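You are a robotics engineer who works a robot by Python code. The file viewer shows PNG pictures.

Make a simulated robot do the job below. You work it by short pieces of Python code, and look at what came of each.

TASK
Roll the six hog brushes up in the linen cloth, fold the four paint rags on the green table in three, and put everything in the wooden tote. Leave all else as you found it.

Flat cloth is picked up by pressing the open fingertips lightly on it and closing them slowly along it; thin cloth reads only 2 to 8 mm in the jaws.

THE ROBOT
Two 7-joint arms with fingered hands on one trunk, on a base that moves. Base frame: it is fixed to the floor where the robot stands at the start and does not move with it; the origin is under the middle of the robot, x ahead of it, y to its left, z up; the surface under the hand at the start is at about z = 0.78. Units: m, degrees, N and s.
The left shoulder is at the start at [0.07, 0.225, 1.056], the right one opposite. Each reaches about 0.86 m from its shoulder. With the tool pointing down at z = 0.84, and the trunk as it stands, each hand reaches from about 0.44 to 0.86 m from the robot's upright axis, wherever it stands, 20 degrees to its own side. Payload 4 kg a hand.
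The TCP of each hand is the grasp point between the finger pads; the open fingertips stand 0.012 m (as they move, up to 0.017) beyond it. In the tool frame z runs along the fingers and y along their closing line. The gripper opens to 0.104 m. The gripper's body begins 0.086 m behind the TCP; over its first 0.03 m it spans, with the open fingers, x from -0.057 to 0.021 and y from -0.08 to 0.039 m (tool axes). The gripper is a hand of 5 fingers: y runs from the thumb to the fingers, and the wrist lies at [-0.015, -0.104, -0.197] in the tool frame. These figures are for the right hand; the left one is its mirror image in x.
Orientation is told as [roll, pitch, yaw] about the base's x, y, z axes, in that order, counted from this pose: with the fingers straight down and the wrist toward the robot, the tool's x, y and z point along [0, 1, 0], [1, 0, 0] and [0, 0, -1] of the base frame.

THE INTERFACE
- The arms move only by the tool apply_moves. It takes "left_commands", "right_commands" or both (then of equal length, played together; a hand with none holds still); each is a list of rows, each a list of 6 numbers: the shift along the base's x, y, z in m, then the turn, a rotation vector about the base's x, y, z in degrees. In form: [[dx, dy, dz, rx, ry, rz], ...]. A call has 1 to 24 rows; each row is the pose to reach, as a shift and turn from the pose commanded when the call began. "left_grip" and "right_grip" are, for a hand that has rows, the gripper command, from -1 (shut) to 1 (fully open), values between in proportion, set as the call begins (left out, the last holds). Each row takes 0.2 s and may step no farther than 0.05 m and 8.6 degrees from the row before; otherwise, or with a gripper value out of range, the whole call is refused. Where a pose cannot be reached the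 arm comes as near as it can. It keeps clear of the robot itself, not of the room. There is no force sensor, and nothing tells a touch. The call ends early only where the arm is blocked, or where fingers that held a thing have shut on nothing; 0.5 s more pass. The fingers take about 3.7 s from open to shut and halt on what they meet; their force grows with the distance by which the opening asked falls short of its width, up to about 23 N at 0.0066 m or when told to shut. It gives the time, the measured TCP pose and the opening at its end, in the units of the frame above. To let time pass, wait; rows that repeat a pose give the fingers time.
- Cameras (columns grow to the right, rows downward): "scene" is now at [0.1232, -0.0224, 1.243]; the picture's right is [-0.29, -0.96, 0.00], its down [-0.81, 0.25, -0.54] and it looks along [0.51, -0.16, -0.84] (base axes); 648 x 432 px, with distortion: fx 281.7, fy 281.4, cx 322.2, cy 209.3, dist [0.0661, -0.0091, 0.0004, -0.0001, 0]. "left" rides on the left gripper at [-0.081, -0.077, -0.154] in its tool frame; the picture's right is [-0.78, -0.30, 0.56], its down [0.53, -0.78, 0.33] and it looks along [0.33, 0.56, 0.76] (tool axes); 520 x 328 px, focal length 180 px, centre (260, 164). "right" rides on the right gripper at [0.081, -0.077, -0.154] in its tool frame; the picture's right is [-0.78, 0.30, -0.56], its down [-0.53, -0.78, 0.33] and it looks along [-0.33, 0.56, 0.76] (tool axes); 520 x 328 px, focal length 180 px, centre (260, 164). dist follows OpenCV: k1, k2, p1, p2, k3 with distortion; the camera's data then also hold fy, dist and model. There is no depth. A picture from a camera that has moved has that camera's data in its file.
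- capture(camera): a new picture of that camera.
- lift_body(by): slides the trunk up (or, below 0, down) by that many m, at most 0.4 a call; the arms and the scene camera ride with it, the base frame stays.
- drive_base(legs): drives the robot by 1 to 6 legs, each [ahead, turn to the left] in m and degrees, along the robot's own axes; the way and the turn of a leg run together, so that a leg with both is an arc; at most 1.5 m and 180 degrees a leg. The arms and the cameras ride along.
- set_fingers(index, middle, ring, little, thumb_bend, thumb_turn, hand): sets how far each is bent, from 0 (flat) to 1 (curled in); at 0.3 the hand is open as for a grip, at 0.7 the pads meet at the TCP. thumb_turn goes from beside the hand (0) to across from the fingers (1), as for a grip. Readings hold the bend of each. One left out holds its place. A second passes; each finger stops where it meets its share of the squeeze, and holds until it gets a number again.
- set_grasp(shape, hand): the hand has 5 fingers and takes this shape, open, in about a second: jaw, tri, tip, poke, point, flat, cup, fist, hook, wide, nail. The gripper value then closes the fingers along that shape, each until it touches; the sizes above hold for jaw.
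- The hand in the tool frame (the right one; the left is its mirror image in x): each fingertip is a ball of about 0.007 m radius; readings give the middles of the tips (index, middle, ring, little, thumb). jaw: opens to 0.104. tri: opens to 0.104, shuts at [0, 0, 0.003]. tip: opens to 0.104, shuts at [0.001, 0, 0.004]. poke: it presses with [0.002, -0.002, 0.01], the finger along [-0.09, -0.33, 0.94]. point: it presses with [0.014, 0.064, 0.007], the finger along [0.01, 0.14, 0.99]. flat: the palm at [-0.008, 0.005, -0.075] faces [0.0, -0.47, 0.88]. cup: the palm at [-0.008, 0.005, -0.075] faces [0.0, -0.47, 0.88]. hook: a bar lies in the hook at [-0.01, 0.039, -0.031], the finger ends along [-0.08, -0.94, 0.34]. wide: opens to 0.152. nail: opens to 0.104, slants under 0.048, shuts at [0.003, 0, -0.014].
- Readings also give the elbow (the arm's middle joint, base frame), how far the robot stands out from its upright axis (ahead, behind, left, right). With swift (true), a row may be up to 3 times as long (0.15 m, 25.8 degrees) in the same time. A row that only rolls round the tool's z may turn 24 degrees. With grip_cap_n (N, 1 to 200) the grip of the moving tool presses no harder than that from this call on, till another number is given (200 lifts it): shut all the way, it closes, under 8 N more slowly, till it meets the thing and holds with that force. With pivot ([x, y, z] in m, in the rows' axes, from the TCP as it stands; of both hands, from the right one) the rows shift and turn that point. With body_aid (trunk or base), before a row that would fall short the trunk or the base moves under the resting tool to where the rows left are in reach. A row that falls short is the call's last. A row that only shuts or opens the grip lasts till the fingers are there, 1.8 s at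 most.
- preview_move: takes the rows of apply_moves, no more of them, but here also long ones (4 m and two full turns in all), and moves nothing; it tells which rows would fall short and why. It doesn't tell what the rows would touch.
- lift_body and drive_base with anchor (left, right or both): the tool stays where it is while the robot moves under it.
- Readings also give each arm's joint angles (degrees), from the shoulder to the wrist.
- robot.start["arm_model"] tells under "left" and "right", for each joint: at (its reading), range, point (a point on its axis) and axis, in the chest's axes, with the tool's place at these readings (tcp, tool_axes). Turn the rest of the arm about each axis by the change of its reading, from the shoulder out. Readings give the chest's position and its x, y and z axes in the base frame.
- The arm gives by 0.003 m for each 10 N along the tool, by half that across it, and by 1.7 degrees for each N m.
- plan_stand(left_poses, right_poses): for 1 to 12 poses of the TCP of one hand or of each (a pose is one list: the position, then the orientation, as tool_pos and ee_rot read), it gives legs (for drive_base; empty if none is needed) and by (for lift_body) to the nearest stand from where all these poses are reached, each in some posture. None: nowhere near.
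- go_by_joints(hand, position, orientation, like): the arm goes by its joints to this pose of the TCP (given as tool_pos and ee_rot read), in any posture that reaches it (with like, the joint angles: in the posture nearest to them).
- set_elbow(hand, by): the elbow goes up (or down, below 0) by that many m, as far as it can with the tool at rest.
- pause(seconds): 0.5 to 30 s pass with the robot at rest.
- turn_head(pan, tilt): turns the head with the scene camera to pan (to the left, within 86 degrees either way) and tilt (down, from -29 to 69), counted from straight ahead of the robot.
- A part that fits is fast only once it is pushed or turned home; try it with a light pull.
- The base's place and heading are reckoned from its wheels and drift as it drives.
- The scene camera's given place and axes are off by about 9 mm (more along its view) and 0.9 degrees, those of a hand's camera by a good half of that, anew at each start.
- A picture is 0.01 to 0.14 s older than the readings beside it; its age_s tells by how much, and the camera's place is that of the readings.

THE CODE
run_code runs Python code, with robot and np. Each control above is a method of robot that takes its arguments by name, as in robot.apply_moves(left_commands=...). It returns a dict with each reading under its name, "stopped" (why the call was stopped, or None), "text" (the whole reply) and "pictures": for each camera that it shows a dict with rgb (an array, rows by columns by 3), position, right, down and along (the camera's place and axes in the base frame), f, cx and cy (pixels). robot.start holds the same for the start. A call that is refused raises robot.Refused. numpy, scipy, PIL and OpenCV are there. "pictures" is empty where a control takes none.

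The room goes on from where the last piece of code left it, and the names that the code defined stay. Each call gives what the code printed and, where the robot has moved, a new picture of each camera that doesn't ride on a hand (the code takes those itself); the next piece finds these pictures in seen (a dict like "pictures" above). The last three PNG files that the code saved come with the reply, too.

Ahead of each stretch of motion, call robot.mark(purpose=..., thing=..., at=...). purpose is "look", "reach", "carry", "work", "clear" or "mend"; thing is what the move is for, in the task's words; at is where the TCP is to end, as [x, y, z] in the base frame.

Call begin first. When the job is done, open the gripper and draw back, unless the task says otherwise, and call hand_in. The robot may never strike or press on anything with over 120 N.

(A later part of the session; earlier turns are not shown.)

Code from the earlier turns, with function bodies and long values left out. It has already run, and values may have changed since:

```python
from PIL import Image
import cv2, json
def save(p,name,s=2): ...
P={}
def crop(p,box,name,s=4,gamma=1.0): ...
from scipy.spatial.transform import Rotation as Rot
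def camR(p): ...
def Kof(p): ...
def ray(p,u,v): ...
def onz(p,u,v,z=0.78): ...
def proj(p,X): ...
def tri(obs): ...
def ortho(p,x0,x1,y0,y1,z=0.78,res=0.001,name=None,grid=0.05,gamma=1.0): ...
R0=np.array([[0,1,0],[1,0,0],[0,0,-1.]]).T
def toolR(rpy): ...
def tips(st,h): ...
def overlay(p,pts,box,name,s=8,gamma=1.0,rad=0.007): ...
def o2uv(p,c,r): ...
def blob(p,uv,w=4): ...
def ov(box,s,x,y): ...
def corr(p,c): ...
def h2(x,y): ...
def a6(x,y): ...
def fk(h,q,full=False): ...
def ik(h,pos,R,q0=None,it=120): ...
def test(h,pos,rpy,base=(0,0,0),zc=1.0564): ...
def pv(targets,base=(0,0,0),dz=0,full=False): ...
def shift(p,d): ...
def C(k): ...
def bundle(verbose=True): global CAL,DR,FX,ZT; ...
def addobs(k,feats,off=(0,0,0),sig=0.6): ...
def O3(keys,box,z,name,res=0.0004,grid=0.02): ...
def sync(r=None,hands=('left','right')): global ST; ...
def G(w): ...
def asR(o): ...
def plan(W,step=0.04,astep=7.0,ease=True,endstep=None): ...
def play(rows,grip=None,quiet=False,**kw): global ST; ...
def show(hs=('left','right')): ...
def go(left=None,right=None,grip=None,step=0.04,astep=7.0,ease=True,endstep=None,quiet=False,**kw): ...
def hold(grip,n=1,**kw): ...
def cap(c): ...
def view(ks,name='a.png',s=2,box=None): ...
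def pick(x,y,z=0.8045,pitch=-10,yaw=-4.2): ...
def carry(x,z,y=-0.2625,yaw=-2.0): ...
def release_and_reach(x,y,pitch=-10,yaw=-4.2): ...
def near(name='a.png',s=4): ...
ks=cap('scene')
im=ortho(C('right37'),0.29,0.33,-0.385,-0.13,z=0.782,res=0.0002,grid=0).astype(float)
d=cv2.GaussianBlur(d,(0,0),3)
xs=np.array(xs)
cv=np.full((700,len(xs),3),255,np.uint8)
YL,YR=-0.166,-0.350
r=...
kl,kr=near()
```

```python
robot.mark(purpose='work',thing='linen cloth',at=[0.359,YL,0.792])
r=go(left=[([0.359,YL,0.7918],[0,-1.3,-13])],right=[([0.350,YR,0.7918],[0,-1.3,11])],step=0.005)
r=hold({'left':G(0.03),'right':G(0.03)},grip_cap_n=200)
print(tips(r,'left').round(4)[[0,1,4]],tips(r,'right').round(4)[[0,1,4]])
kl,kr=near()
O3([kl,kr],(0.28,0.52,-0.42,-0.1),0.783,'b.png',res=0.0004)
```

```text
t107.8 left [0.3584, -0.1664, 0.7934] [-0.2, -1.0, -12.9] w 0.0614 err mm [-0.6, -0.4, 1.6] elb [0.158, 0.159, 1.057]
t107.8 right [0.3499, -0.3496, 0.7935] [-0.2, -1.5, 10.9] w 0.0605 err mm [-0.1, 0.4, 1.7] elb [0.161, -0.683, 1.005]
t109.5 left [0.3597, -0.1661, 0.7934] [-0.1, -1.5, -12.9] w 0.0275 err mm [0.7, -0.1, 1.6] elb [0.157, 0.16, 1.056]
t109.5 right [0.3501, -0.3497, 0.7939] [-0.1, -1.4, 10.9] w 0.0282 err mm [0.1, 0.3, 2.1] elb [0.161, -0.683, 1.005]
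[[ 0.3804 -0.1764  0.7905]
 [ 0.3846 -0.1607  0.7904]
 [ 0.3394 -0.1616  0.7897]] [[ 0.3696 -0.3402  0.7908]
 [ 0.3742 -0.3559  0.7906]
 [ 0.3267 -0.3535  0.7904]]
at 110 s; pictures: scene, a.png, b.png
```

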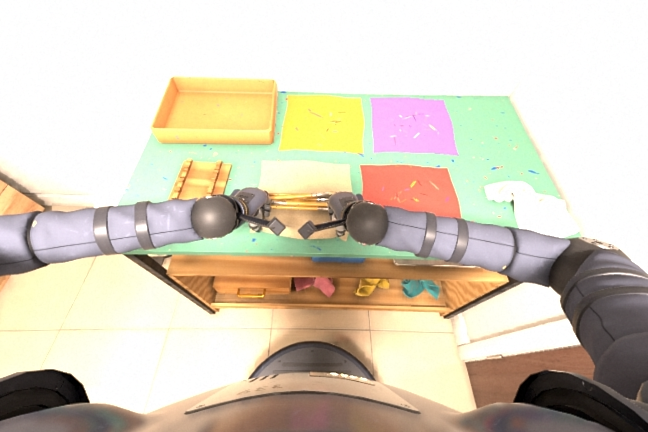

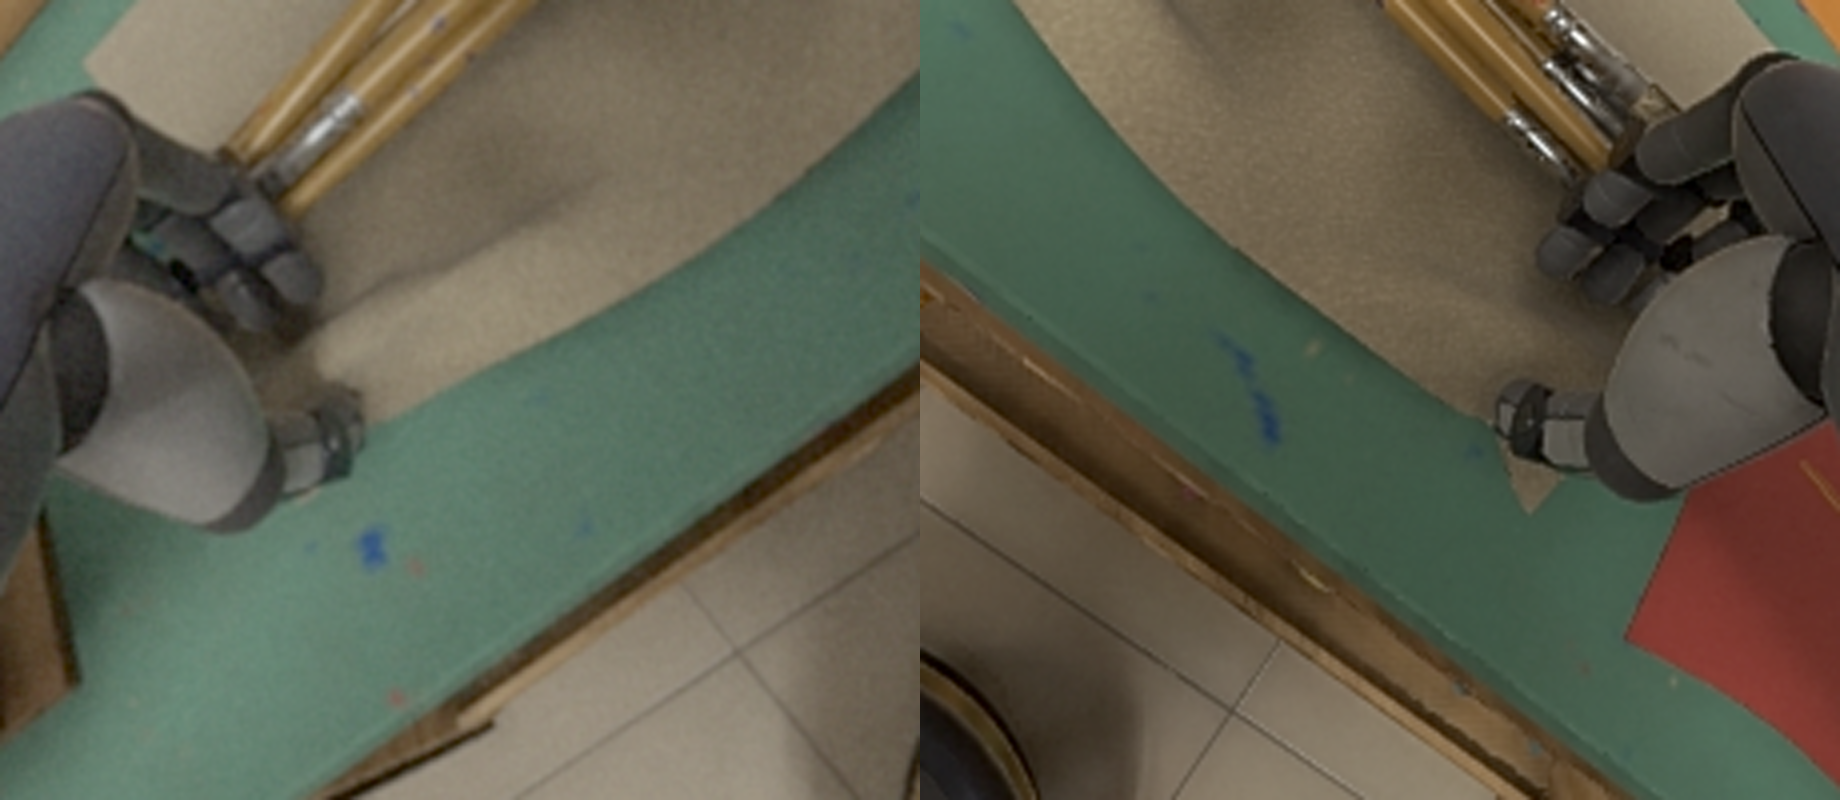

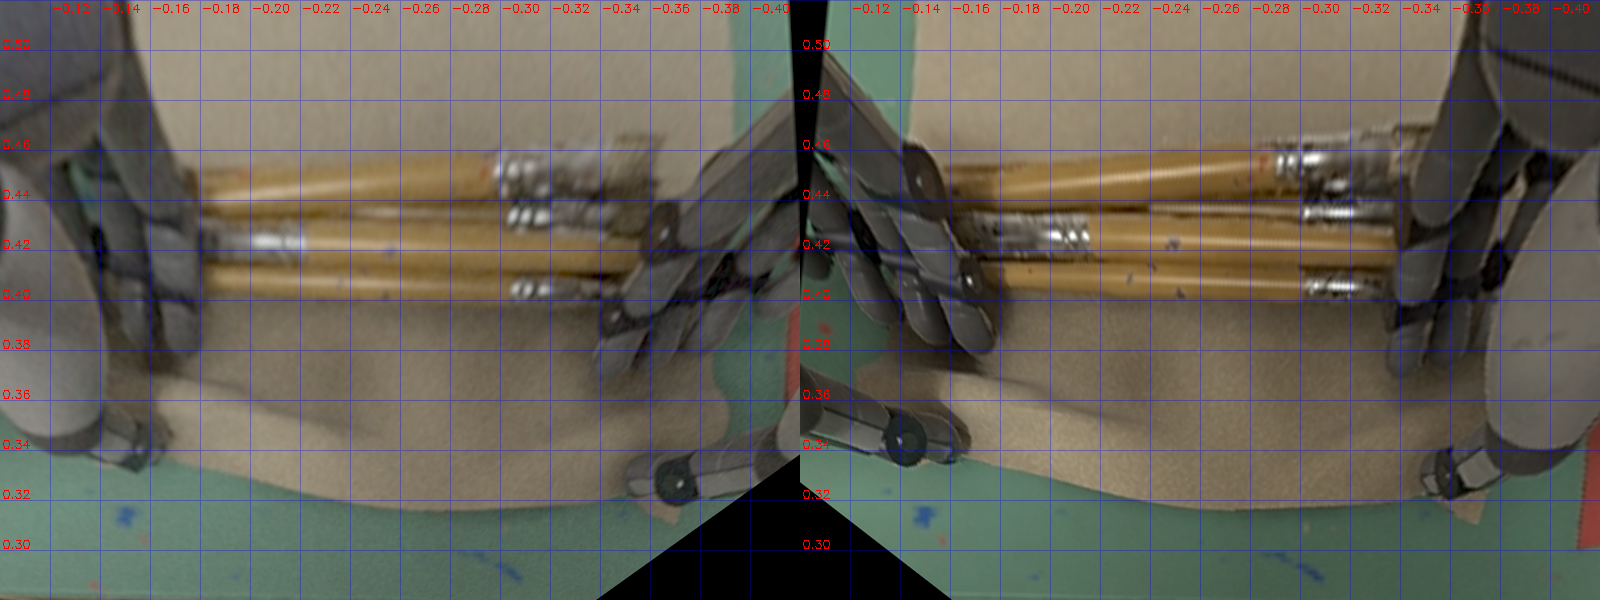

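```python
rows=np.array([[0.0012*min(i+1,5),0,0,0,0,0] for i in range(8)])
r=play({'left':rows,'right':rows},grip={'left':-1,'right':-1})
print(tips(r,'left').round(4)[[0,1,4]],tips(r,'right').round(4)[[0,1,4]])
kl,kr=near()
O3([kl,kr],(0.28,0.52,-0.42,-0.1),0.783,'b.png',res=0.0004)
```

```text
t111.6 left [0.3648, -0.167, 0.7938] [-0.1, -1.5, -12.9] w 0.0 err mm [-0.2, -1.0, 2.0] elb [0.16, 0.158, 1.056]
t111.6 right [0.3554, -0.3503, 0.793] [-0.1, -1.3, 11.0] w 0.0 err mm [-0.6, -0.3, 1.2] elb [0.165, -0.683, 1.009]
[[ 0.3636 -0.1736  0.7889]
 [ 0.3684 -0.1567  0.7911]
 [ 0.3552 -0.1644  0.792 ]] [[ 0.3533 -0.344   0.79  ]
 [ 0.3564 -0.3611  0.7897]
 [ 0.344  -0.352   0.7905]]
at 112 s; pictures: scene, a.png, b.png
```

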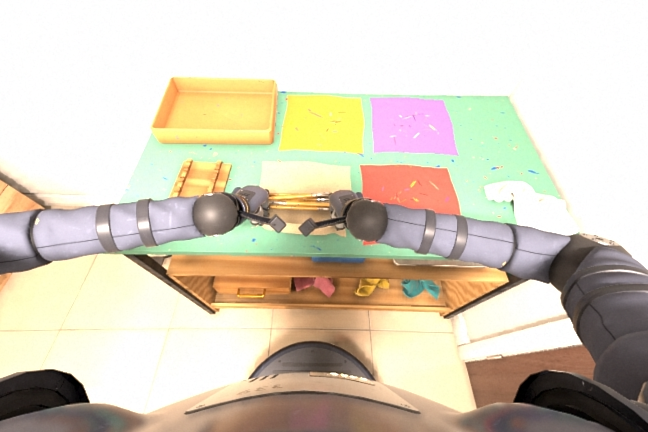

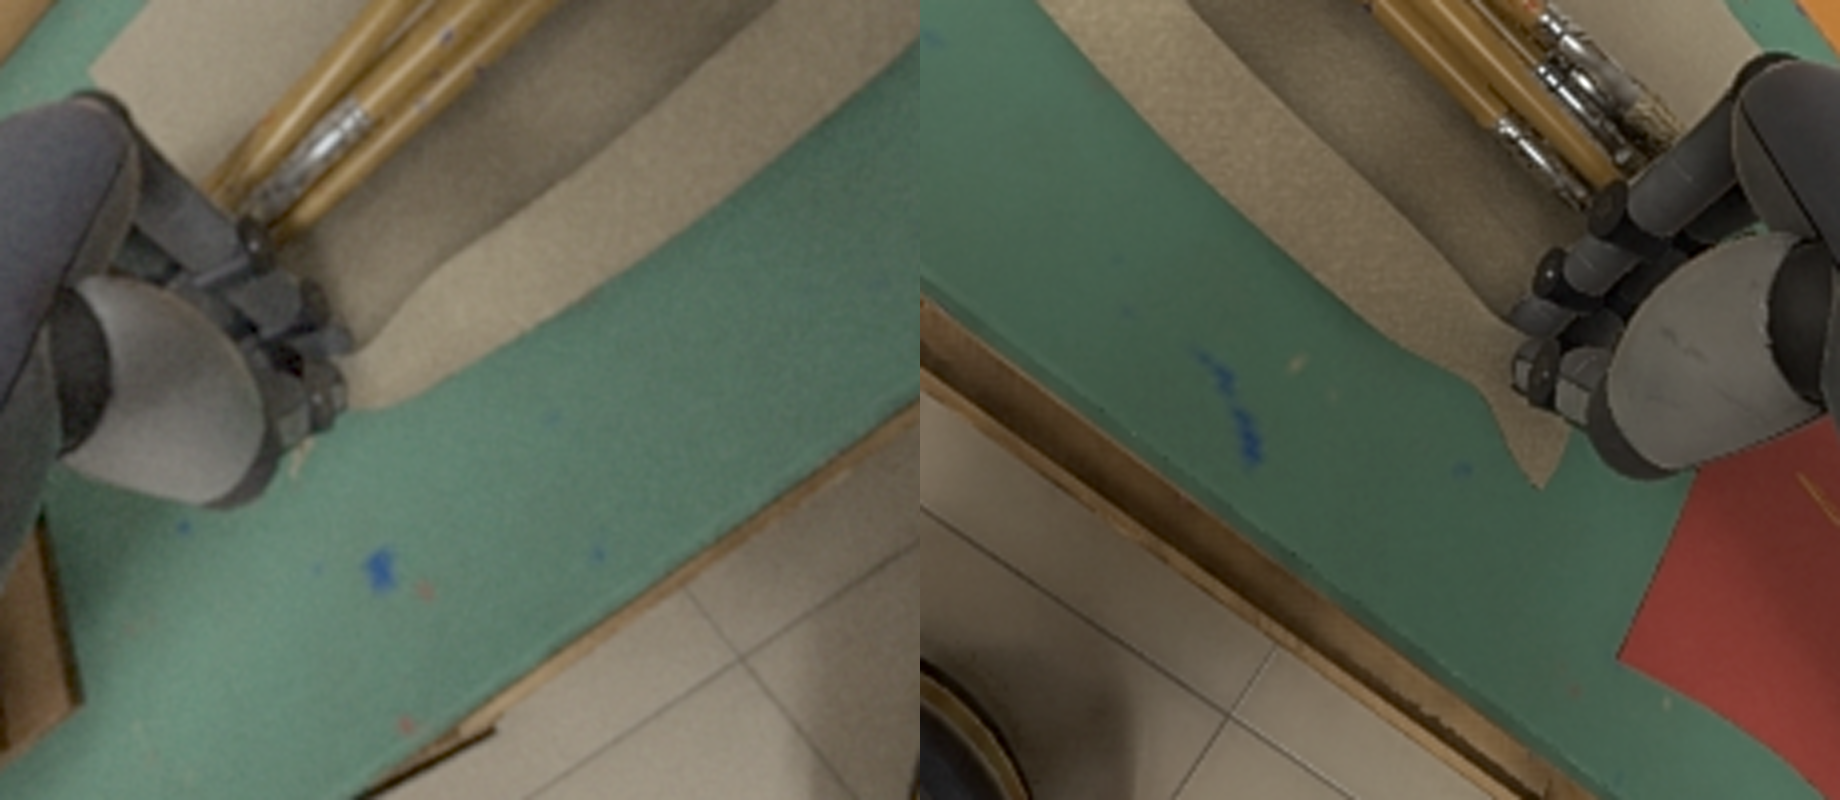

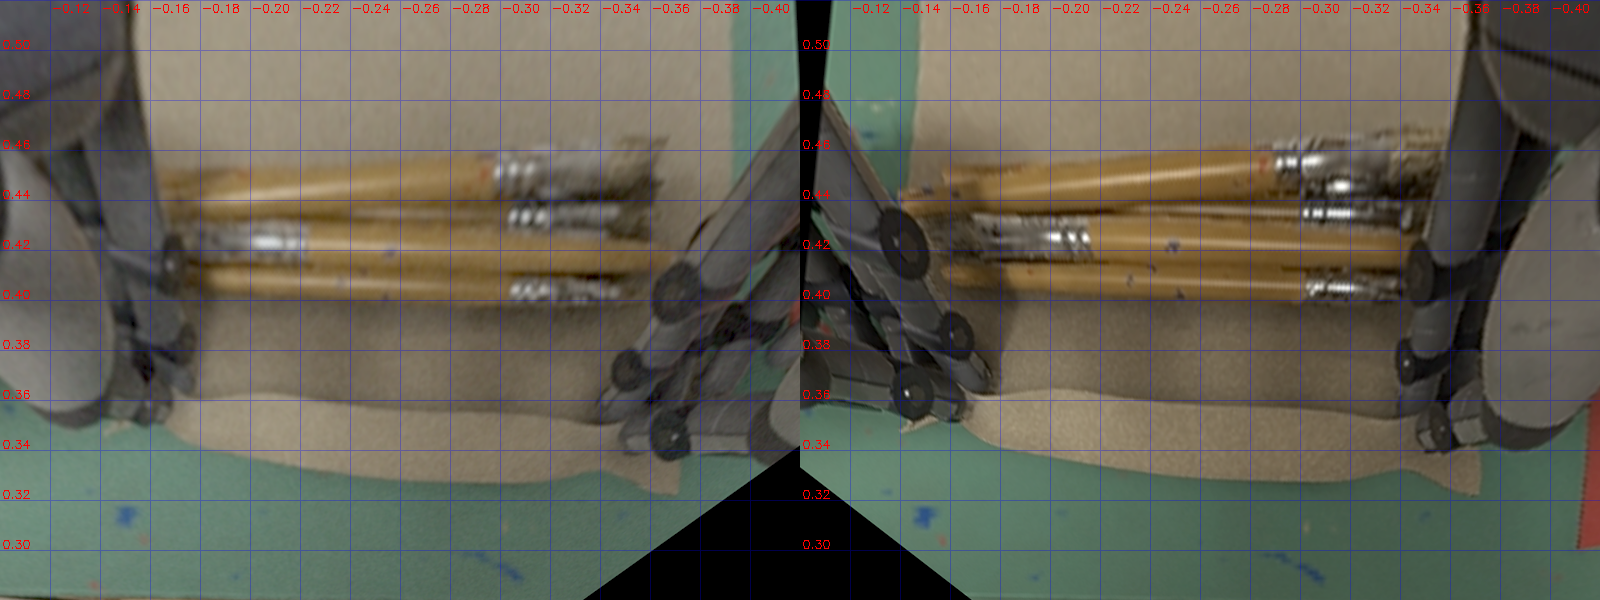

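```python
r=go(left=[([0.372,YL,0.825],[0,2,-13])],right=[([0.363,YR,0.825],[0,2,11])],step=0.01)
print(tips(r,'left').round(4)[[0,1,4]],tips(r,'right').round(4)[[0,1,4]])
kl,kr=near()
view([kl,kr],'b.png',1.8)
```

```text
t113.6 left [0.3718, -0.1659, 0.8249] [0.1, 2.2, -12.8] w 0.0 err mm [-0.2, 0.1, -0.1] elb [0.174, 0.157, 1.076]
t113.6 right [0.3624, -0.3499, 0.825] [0.1, 2.1, 11.0] w 0.0 err mm [-0.6, 0.1, 0.0] elb [0.18, -0.681, 1.023]
[[ 0.3703 -0.1724  0.82  ]
 [ 0.3732 -0.1573  0.8211]
 [ 0.3635 -0.164   0.8235]] [[ 0.3611 -0.344   0.8224]
 [ 0.3644 -0.3601  0.8206]
 [ 0.3518 -0.3507  0.8234]]
at 114 s; pictures: scene, a.png, b.png
```

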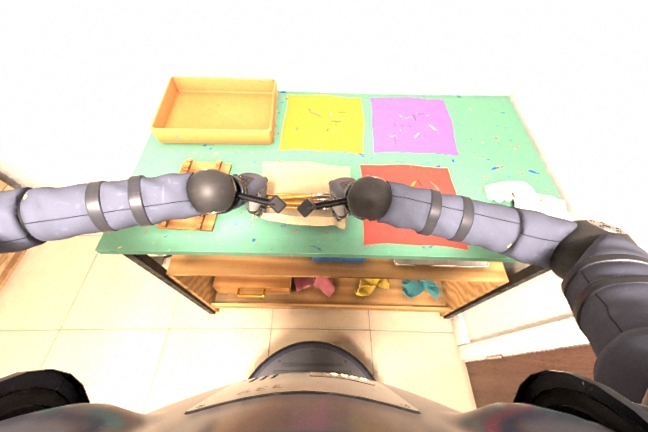

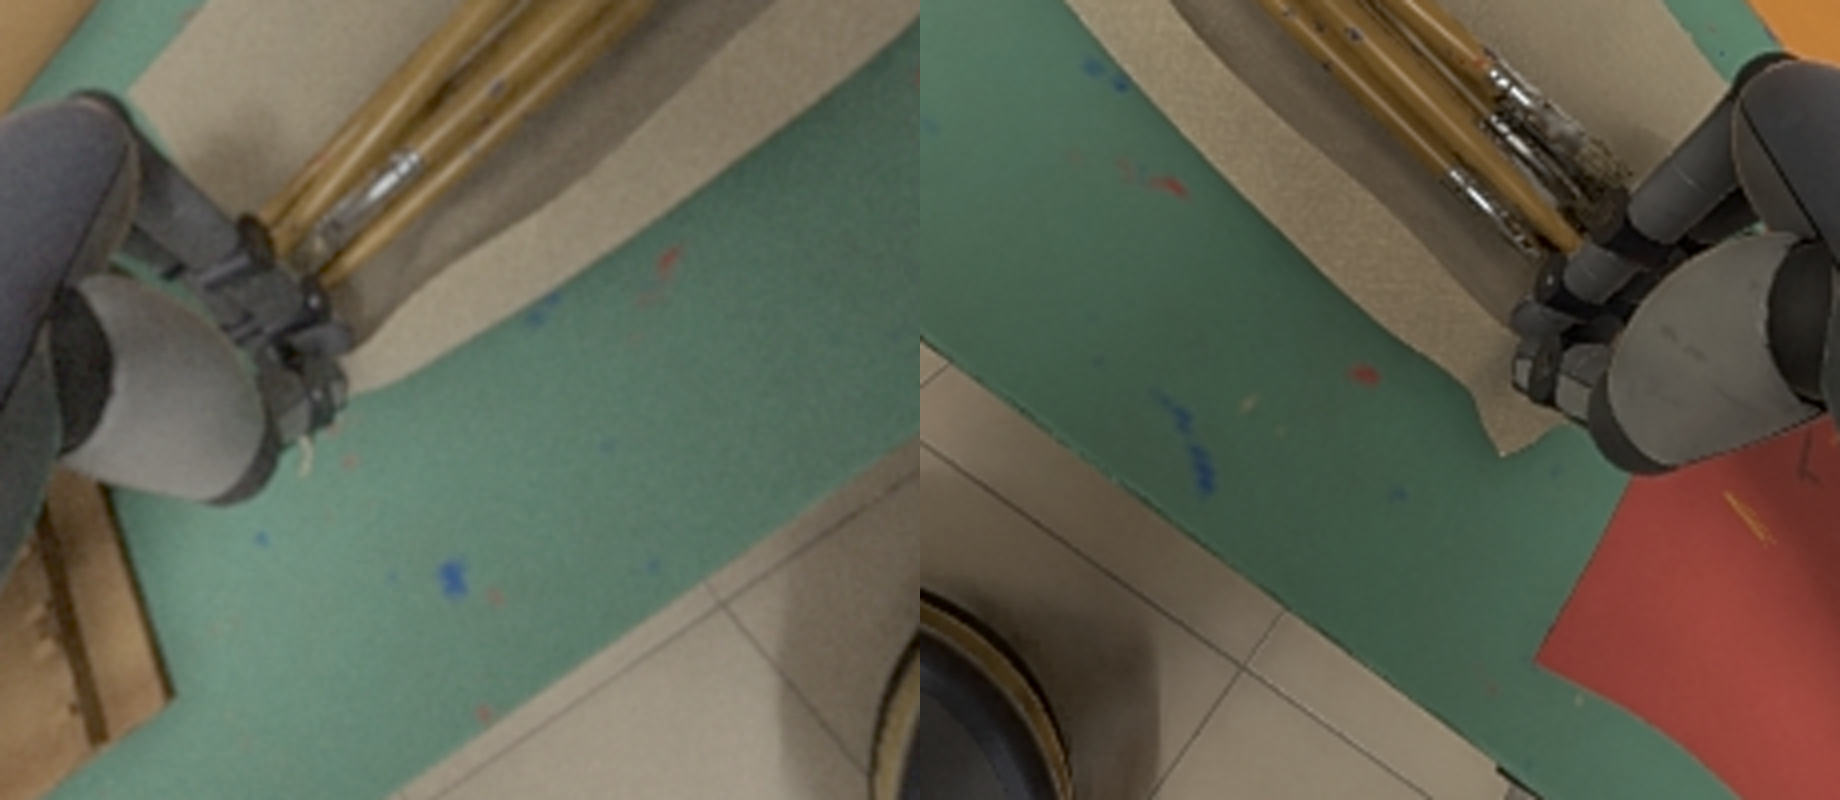

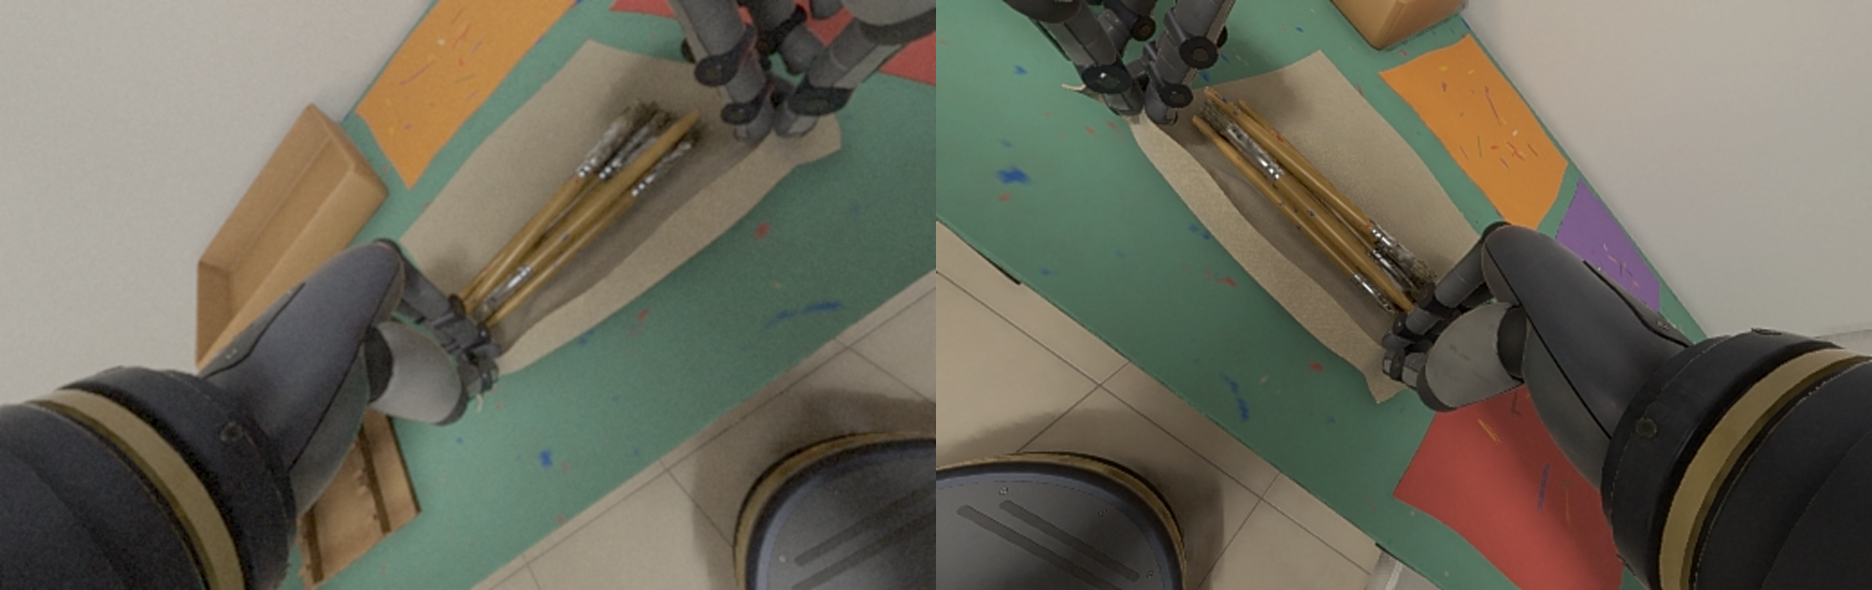

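```python
def RY(pitch,yaw): return Rot.from_euler('y',pitch,degrees=True).as_matrix()@toolR([0,0,yaw])
def rpy_of(R): return Rot.from_matrix(R@R0.T).as_euler('xyz',degrees=True)
WL=[([0.395,YL+0.001,0.838],RY(18,-13)),([0.425,YL+0.002,0.834],RY(35,-13)),([0.446,YL+0.002,0.824],RY(48,-13))]
WR=[([0.390,YR-0.001,0.838],RY(18,11)),([0.421,YR-0.002,0.834],RY(35,11)),([0.442,YR-0.002,0.824],RY(48,11))]
print(pv({'left':[(p,rpy_of(R)) for p,R in WL],'right':[(p,rpy_of(R)) for p,R in WR]}).split('\n')[0])
robot.mark(purpose='work',thing='linen cloth',at=[0.446,YL,0.824])
r=go(left=WL,right=WR,step=0.012,astep=5)
print(r['left_joint angles'],r['right_joint angles'],r['stands out'])
kl,kr=near()
view([kl,kr],'b.png',1.8)
```

```text
every row is in reach
t116.4 left [0.4463, -0.1641, 0.8242] [-13.7, 46.5, -18.8] w 0.0 err mm [0.3, -0.1, 0.2] elb [0.264, 0.026, 1.094]
t116.4 right [0.4421, -0.3517, 0.8241] [12.0, 46.7, 16.3] w 0.0 err mm [0.1, 0.3, 0.1] elb [0.26, -0.55, 1.07]
[68.5, 20.1, -81.0, 53.2, 85.7, -84.8, 22.4] [64.3, 8.7, -69.4, 48.0, 72.4, -89.9, 26.4] [0.69, 0.27, 0.39, 0.34]
at 116 s; pictures: scene, a.png, b.png
```

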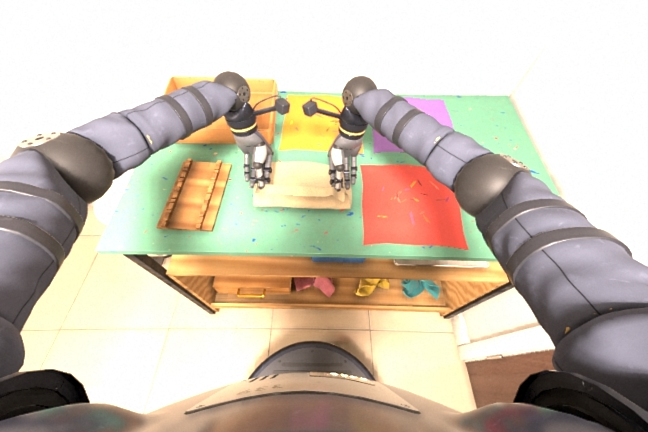

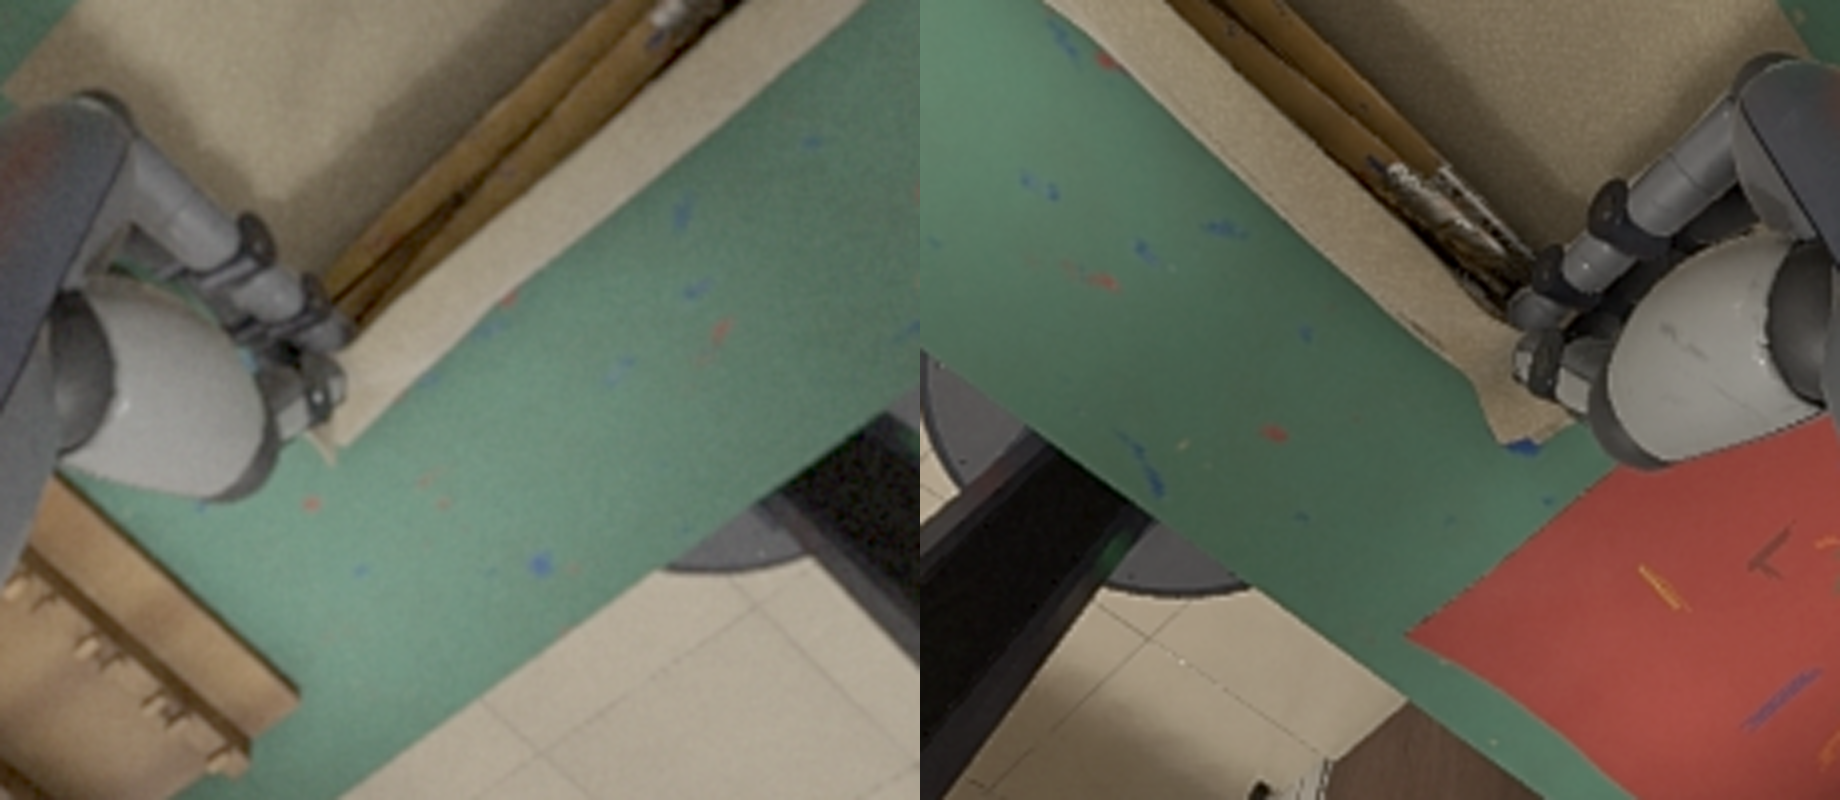

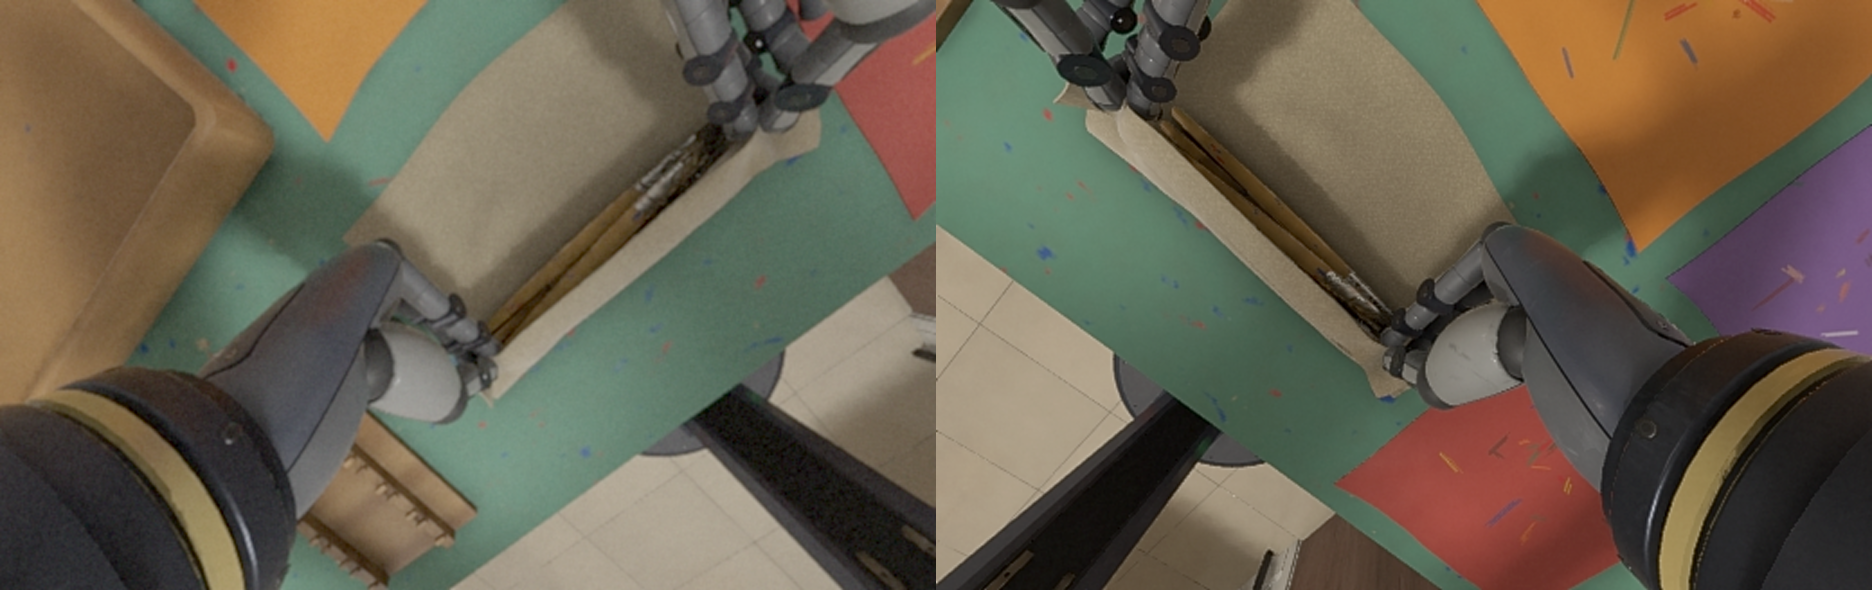

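```python
ks=cap('scene')
overlay(P[ks],[],(235,145,375,225),'a.png',10,2.5);
O3([kl,kr],(0.36,0.60,-0.42,-0.1),0.79,'b.png',res=0.0004)
O3([kl,kr],(0.36,0.52,-0.42,-0.1),0.82,'c.png',res=0.0004)
```

```text
at 116 s; pictures: a.png, b.png, c.png
```

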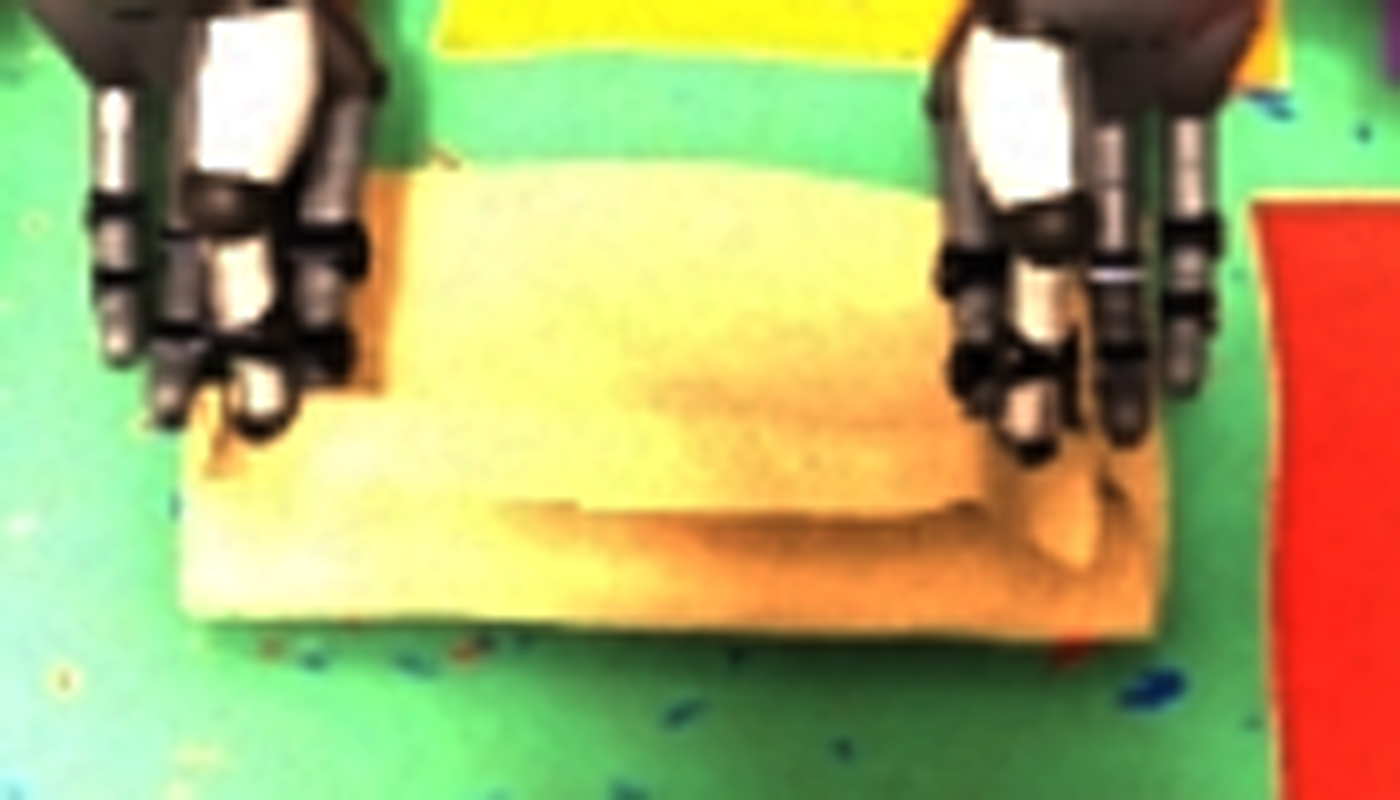

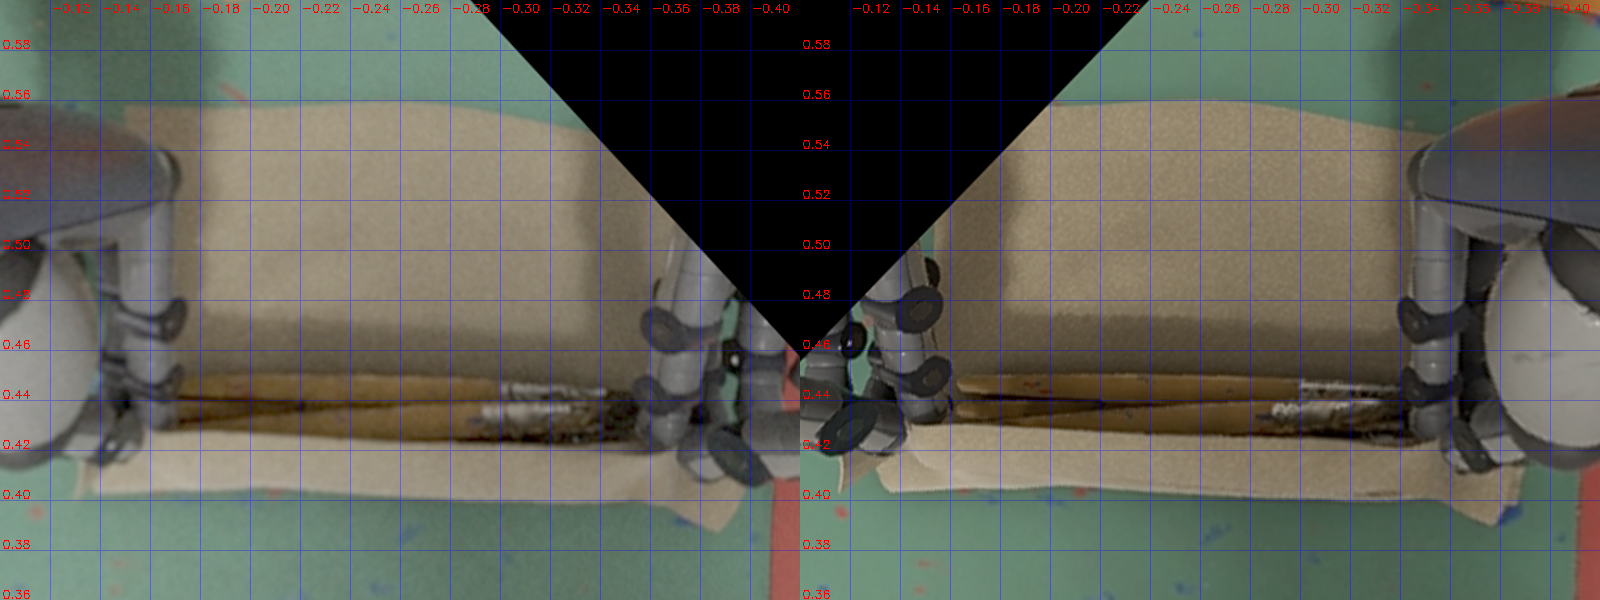

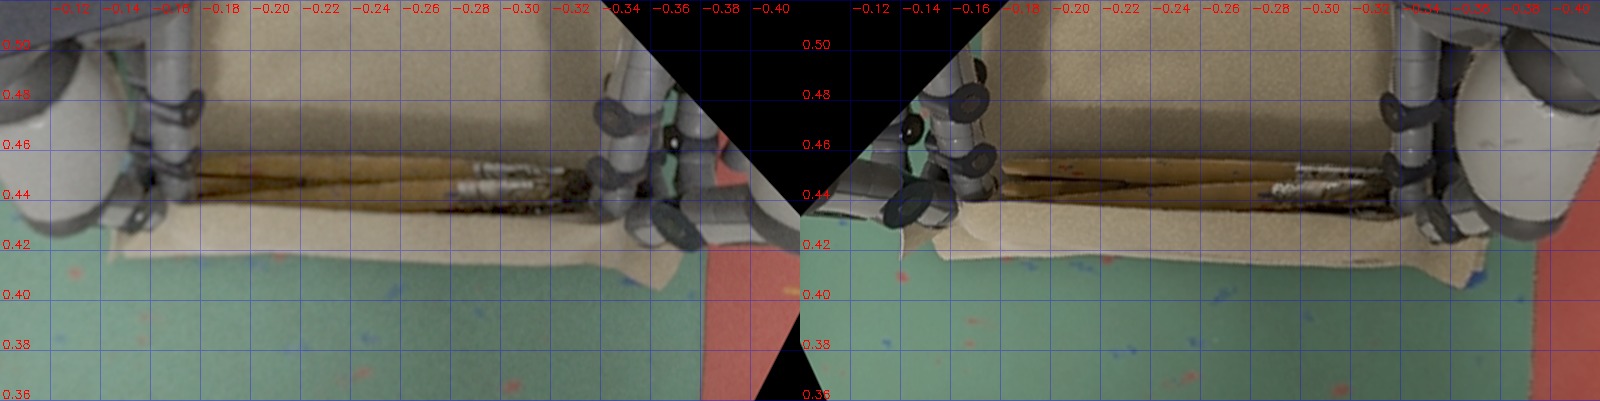

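```python
WL=[([0.463,YL+0.002,0.817],RY(45,-13)),([0.476,YL+0.002,0.804],RY(40,-13))]
WR=[([0.459,YR-0.002,0.817],RY(45,11)),([0.473,YR-0.002,0.804],RY(40,11))]
robot.mark(purpose='work',thing='linen cloth',at=[0.476,YL,0.804])
r=go(left=WL,right=WR,step=0.008,astep=5)
kl,kr=near()
ks=cap('scene')
overlay(P[ks],[],(235,145,375,225),'c.png',10,2.5);
O3([kl,kr],(0.36,0.60,-0.42,-0.1),0.80,'b.png',res=0.0004)
```

```text
t118.2 left [0.4766, -0.164, 0.8039] [-10.8, 38.7, -16.9] w 0.0 err mm [0.6, 0.0, -0.1] elb [0.263, 0.022, 1.089]
t118.2 right [0.4728, -0.3511, 0.8041] [9.0, 39.1, 14.2] w 0.0 err mm [-0.2, 0.9, 0.1] elb [0.26, -0.5439, 1.068]
at 119 s; pictures: scene, a.png, c.png, b.png
```

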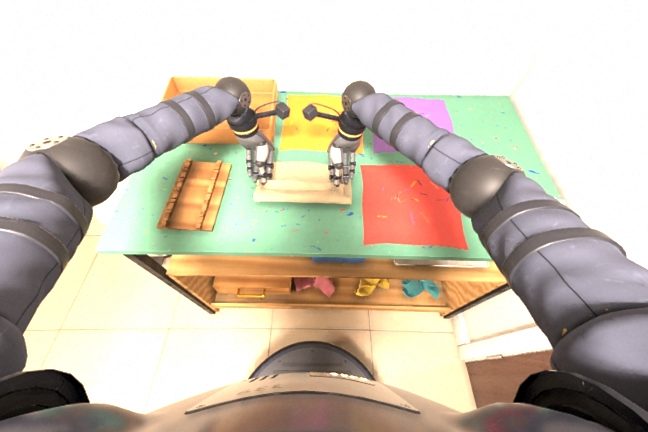

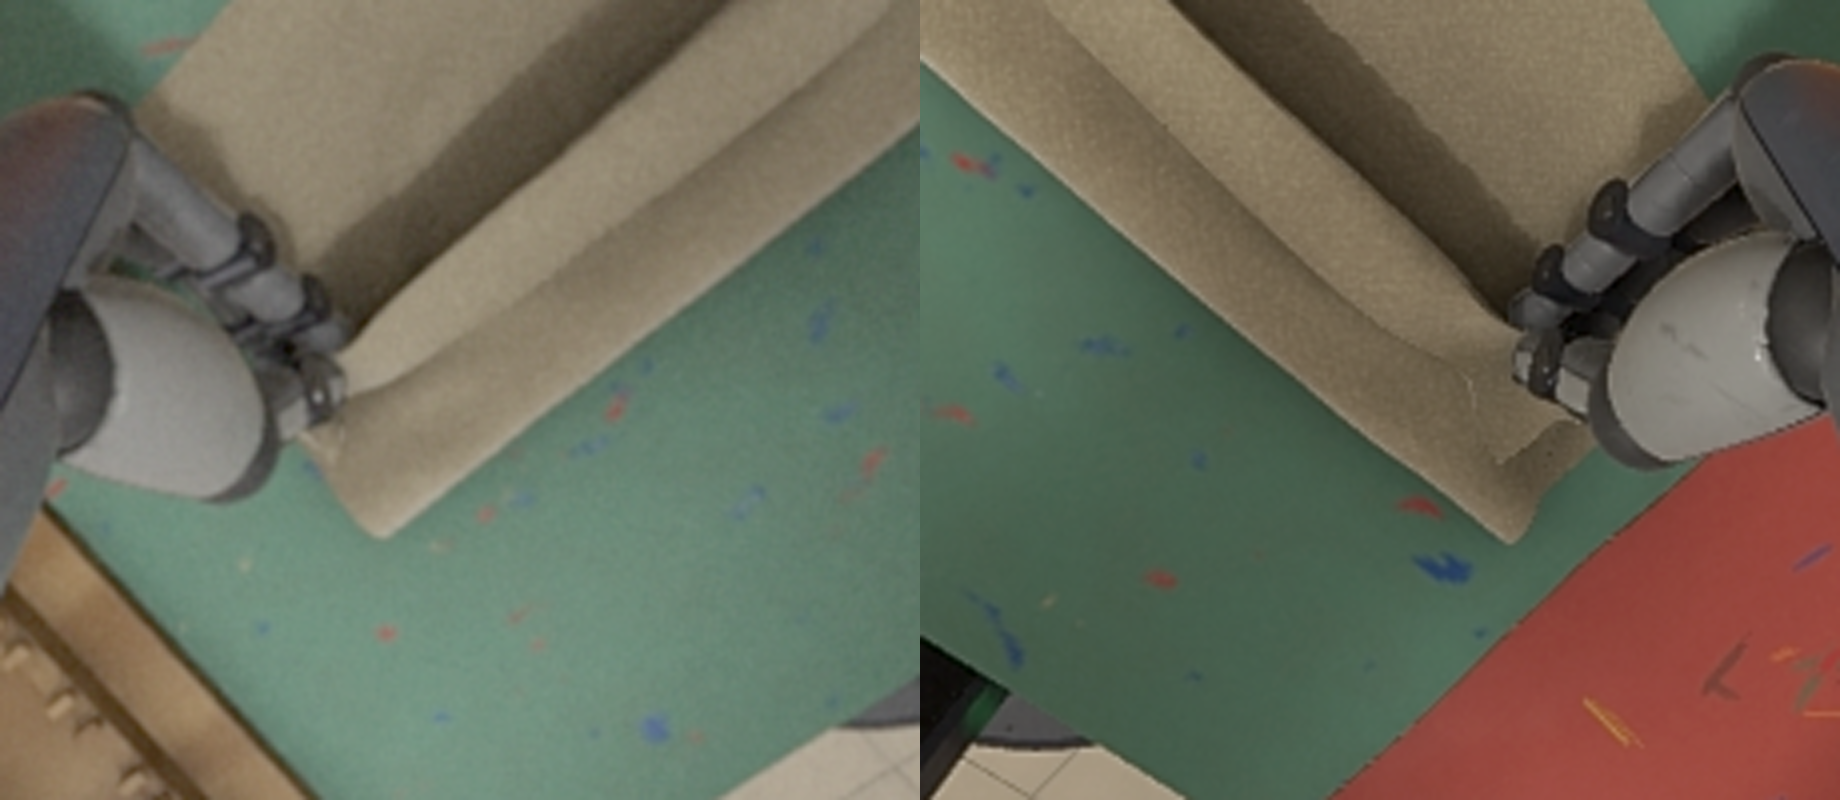

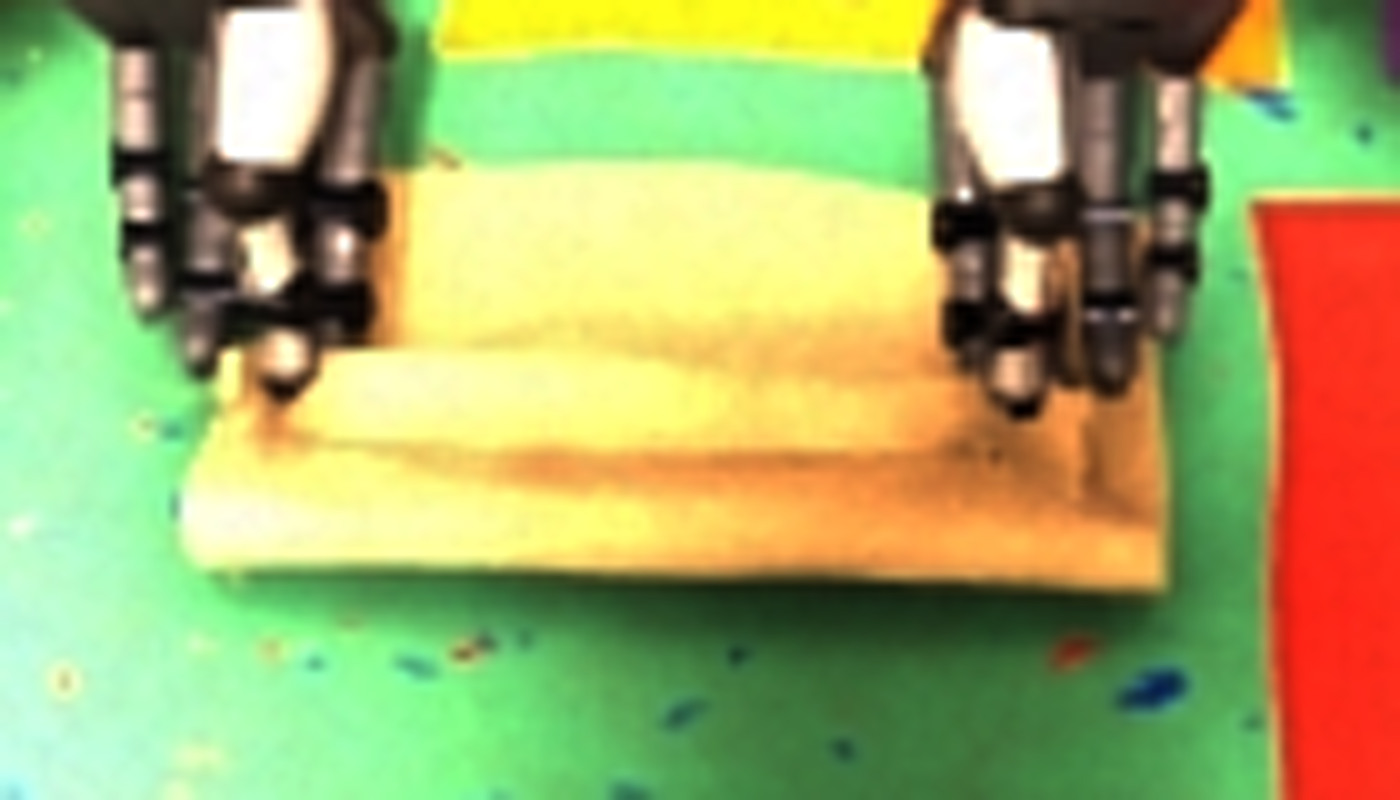

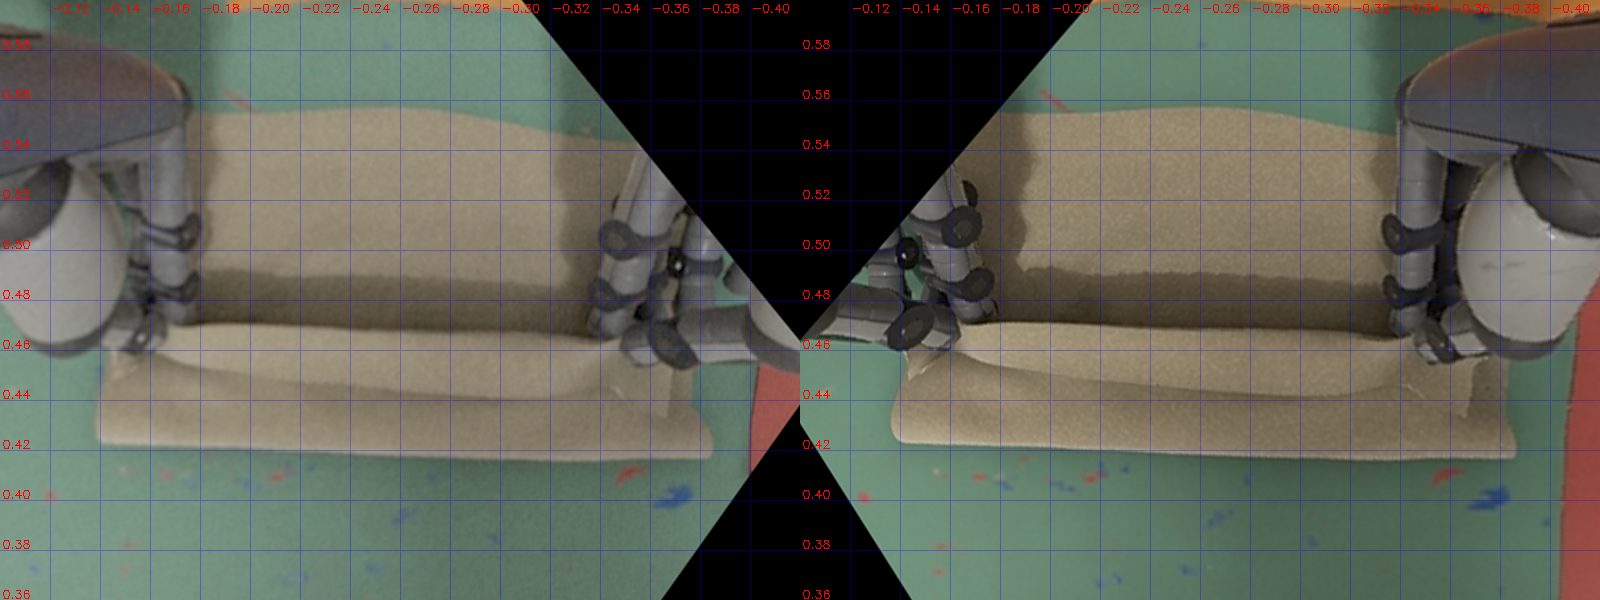

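```python
robot.mark(purpose='clear',thing='linen cloth',at=[0.50,YL,0.84])
r=hold({'left':G(0.018),'right':G(0.018)})
kl0,kr0=near('c.png')
r=go(left=[([0.492,YL+0.002,0.812],RY(38,-13)),([0.50,YL+0.004,0.84],RY(25,-13))],right=[([0.489,YR-0.002,0.812],RY(38,11)),([0.497,YR-0.004,0.84],RY(25,11))],step=0.015)
kl,kr=near()
O3([kl,kr],(0.36,0.60,-0.42,-0.1),0.80,'b.png',res=0.0004)
```

```text
t120.4 left [0.4761, -0.1638, 0.8045] [-10.8, 38.7, -16.8] w 0.017 err mm [0.1, 0.2, 0.5] elb [0.263, 0.023, 1.089]
t120.4 right [0.4725, -0.3516, 0.8045] [9.0, 39.1, 14.2] w 0.0166 err mm [-0.5, 0.4, 0.5] elb [0.26, -0.5439, 1.068]
t121.9 left [0.4999, -0.1618, 0.8405] [-5.9, 24.4, -14.3] w 0.0173 err mm [-0.1, 0.2, 0.5] elb [0.254, 0.067, 1.109]
t121.9 right [0.4968, -0.3535, 0.8403] [5.0, 24.6, 12.1] w 0.016 err mm [-0.2, 0.5, 0.3] elb [0.255, -0.591, 1.077]
at 122 s; pictures: scene, c.png, a.png, b.png
```

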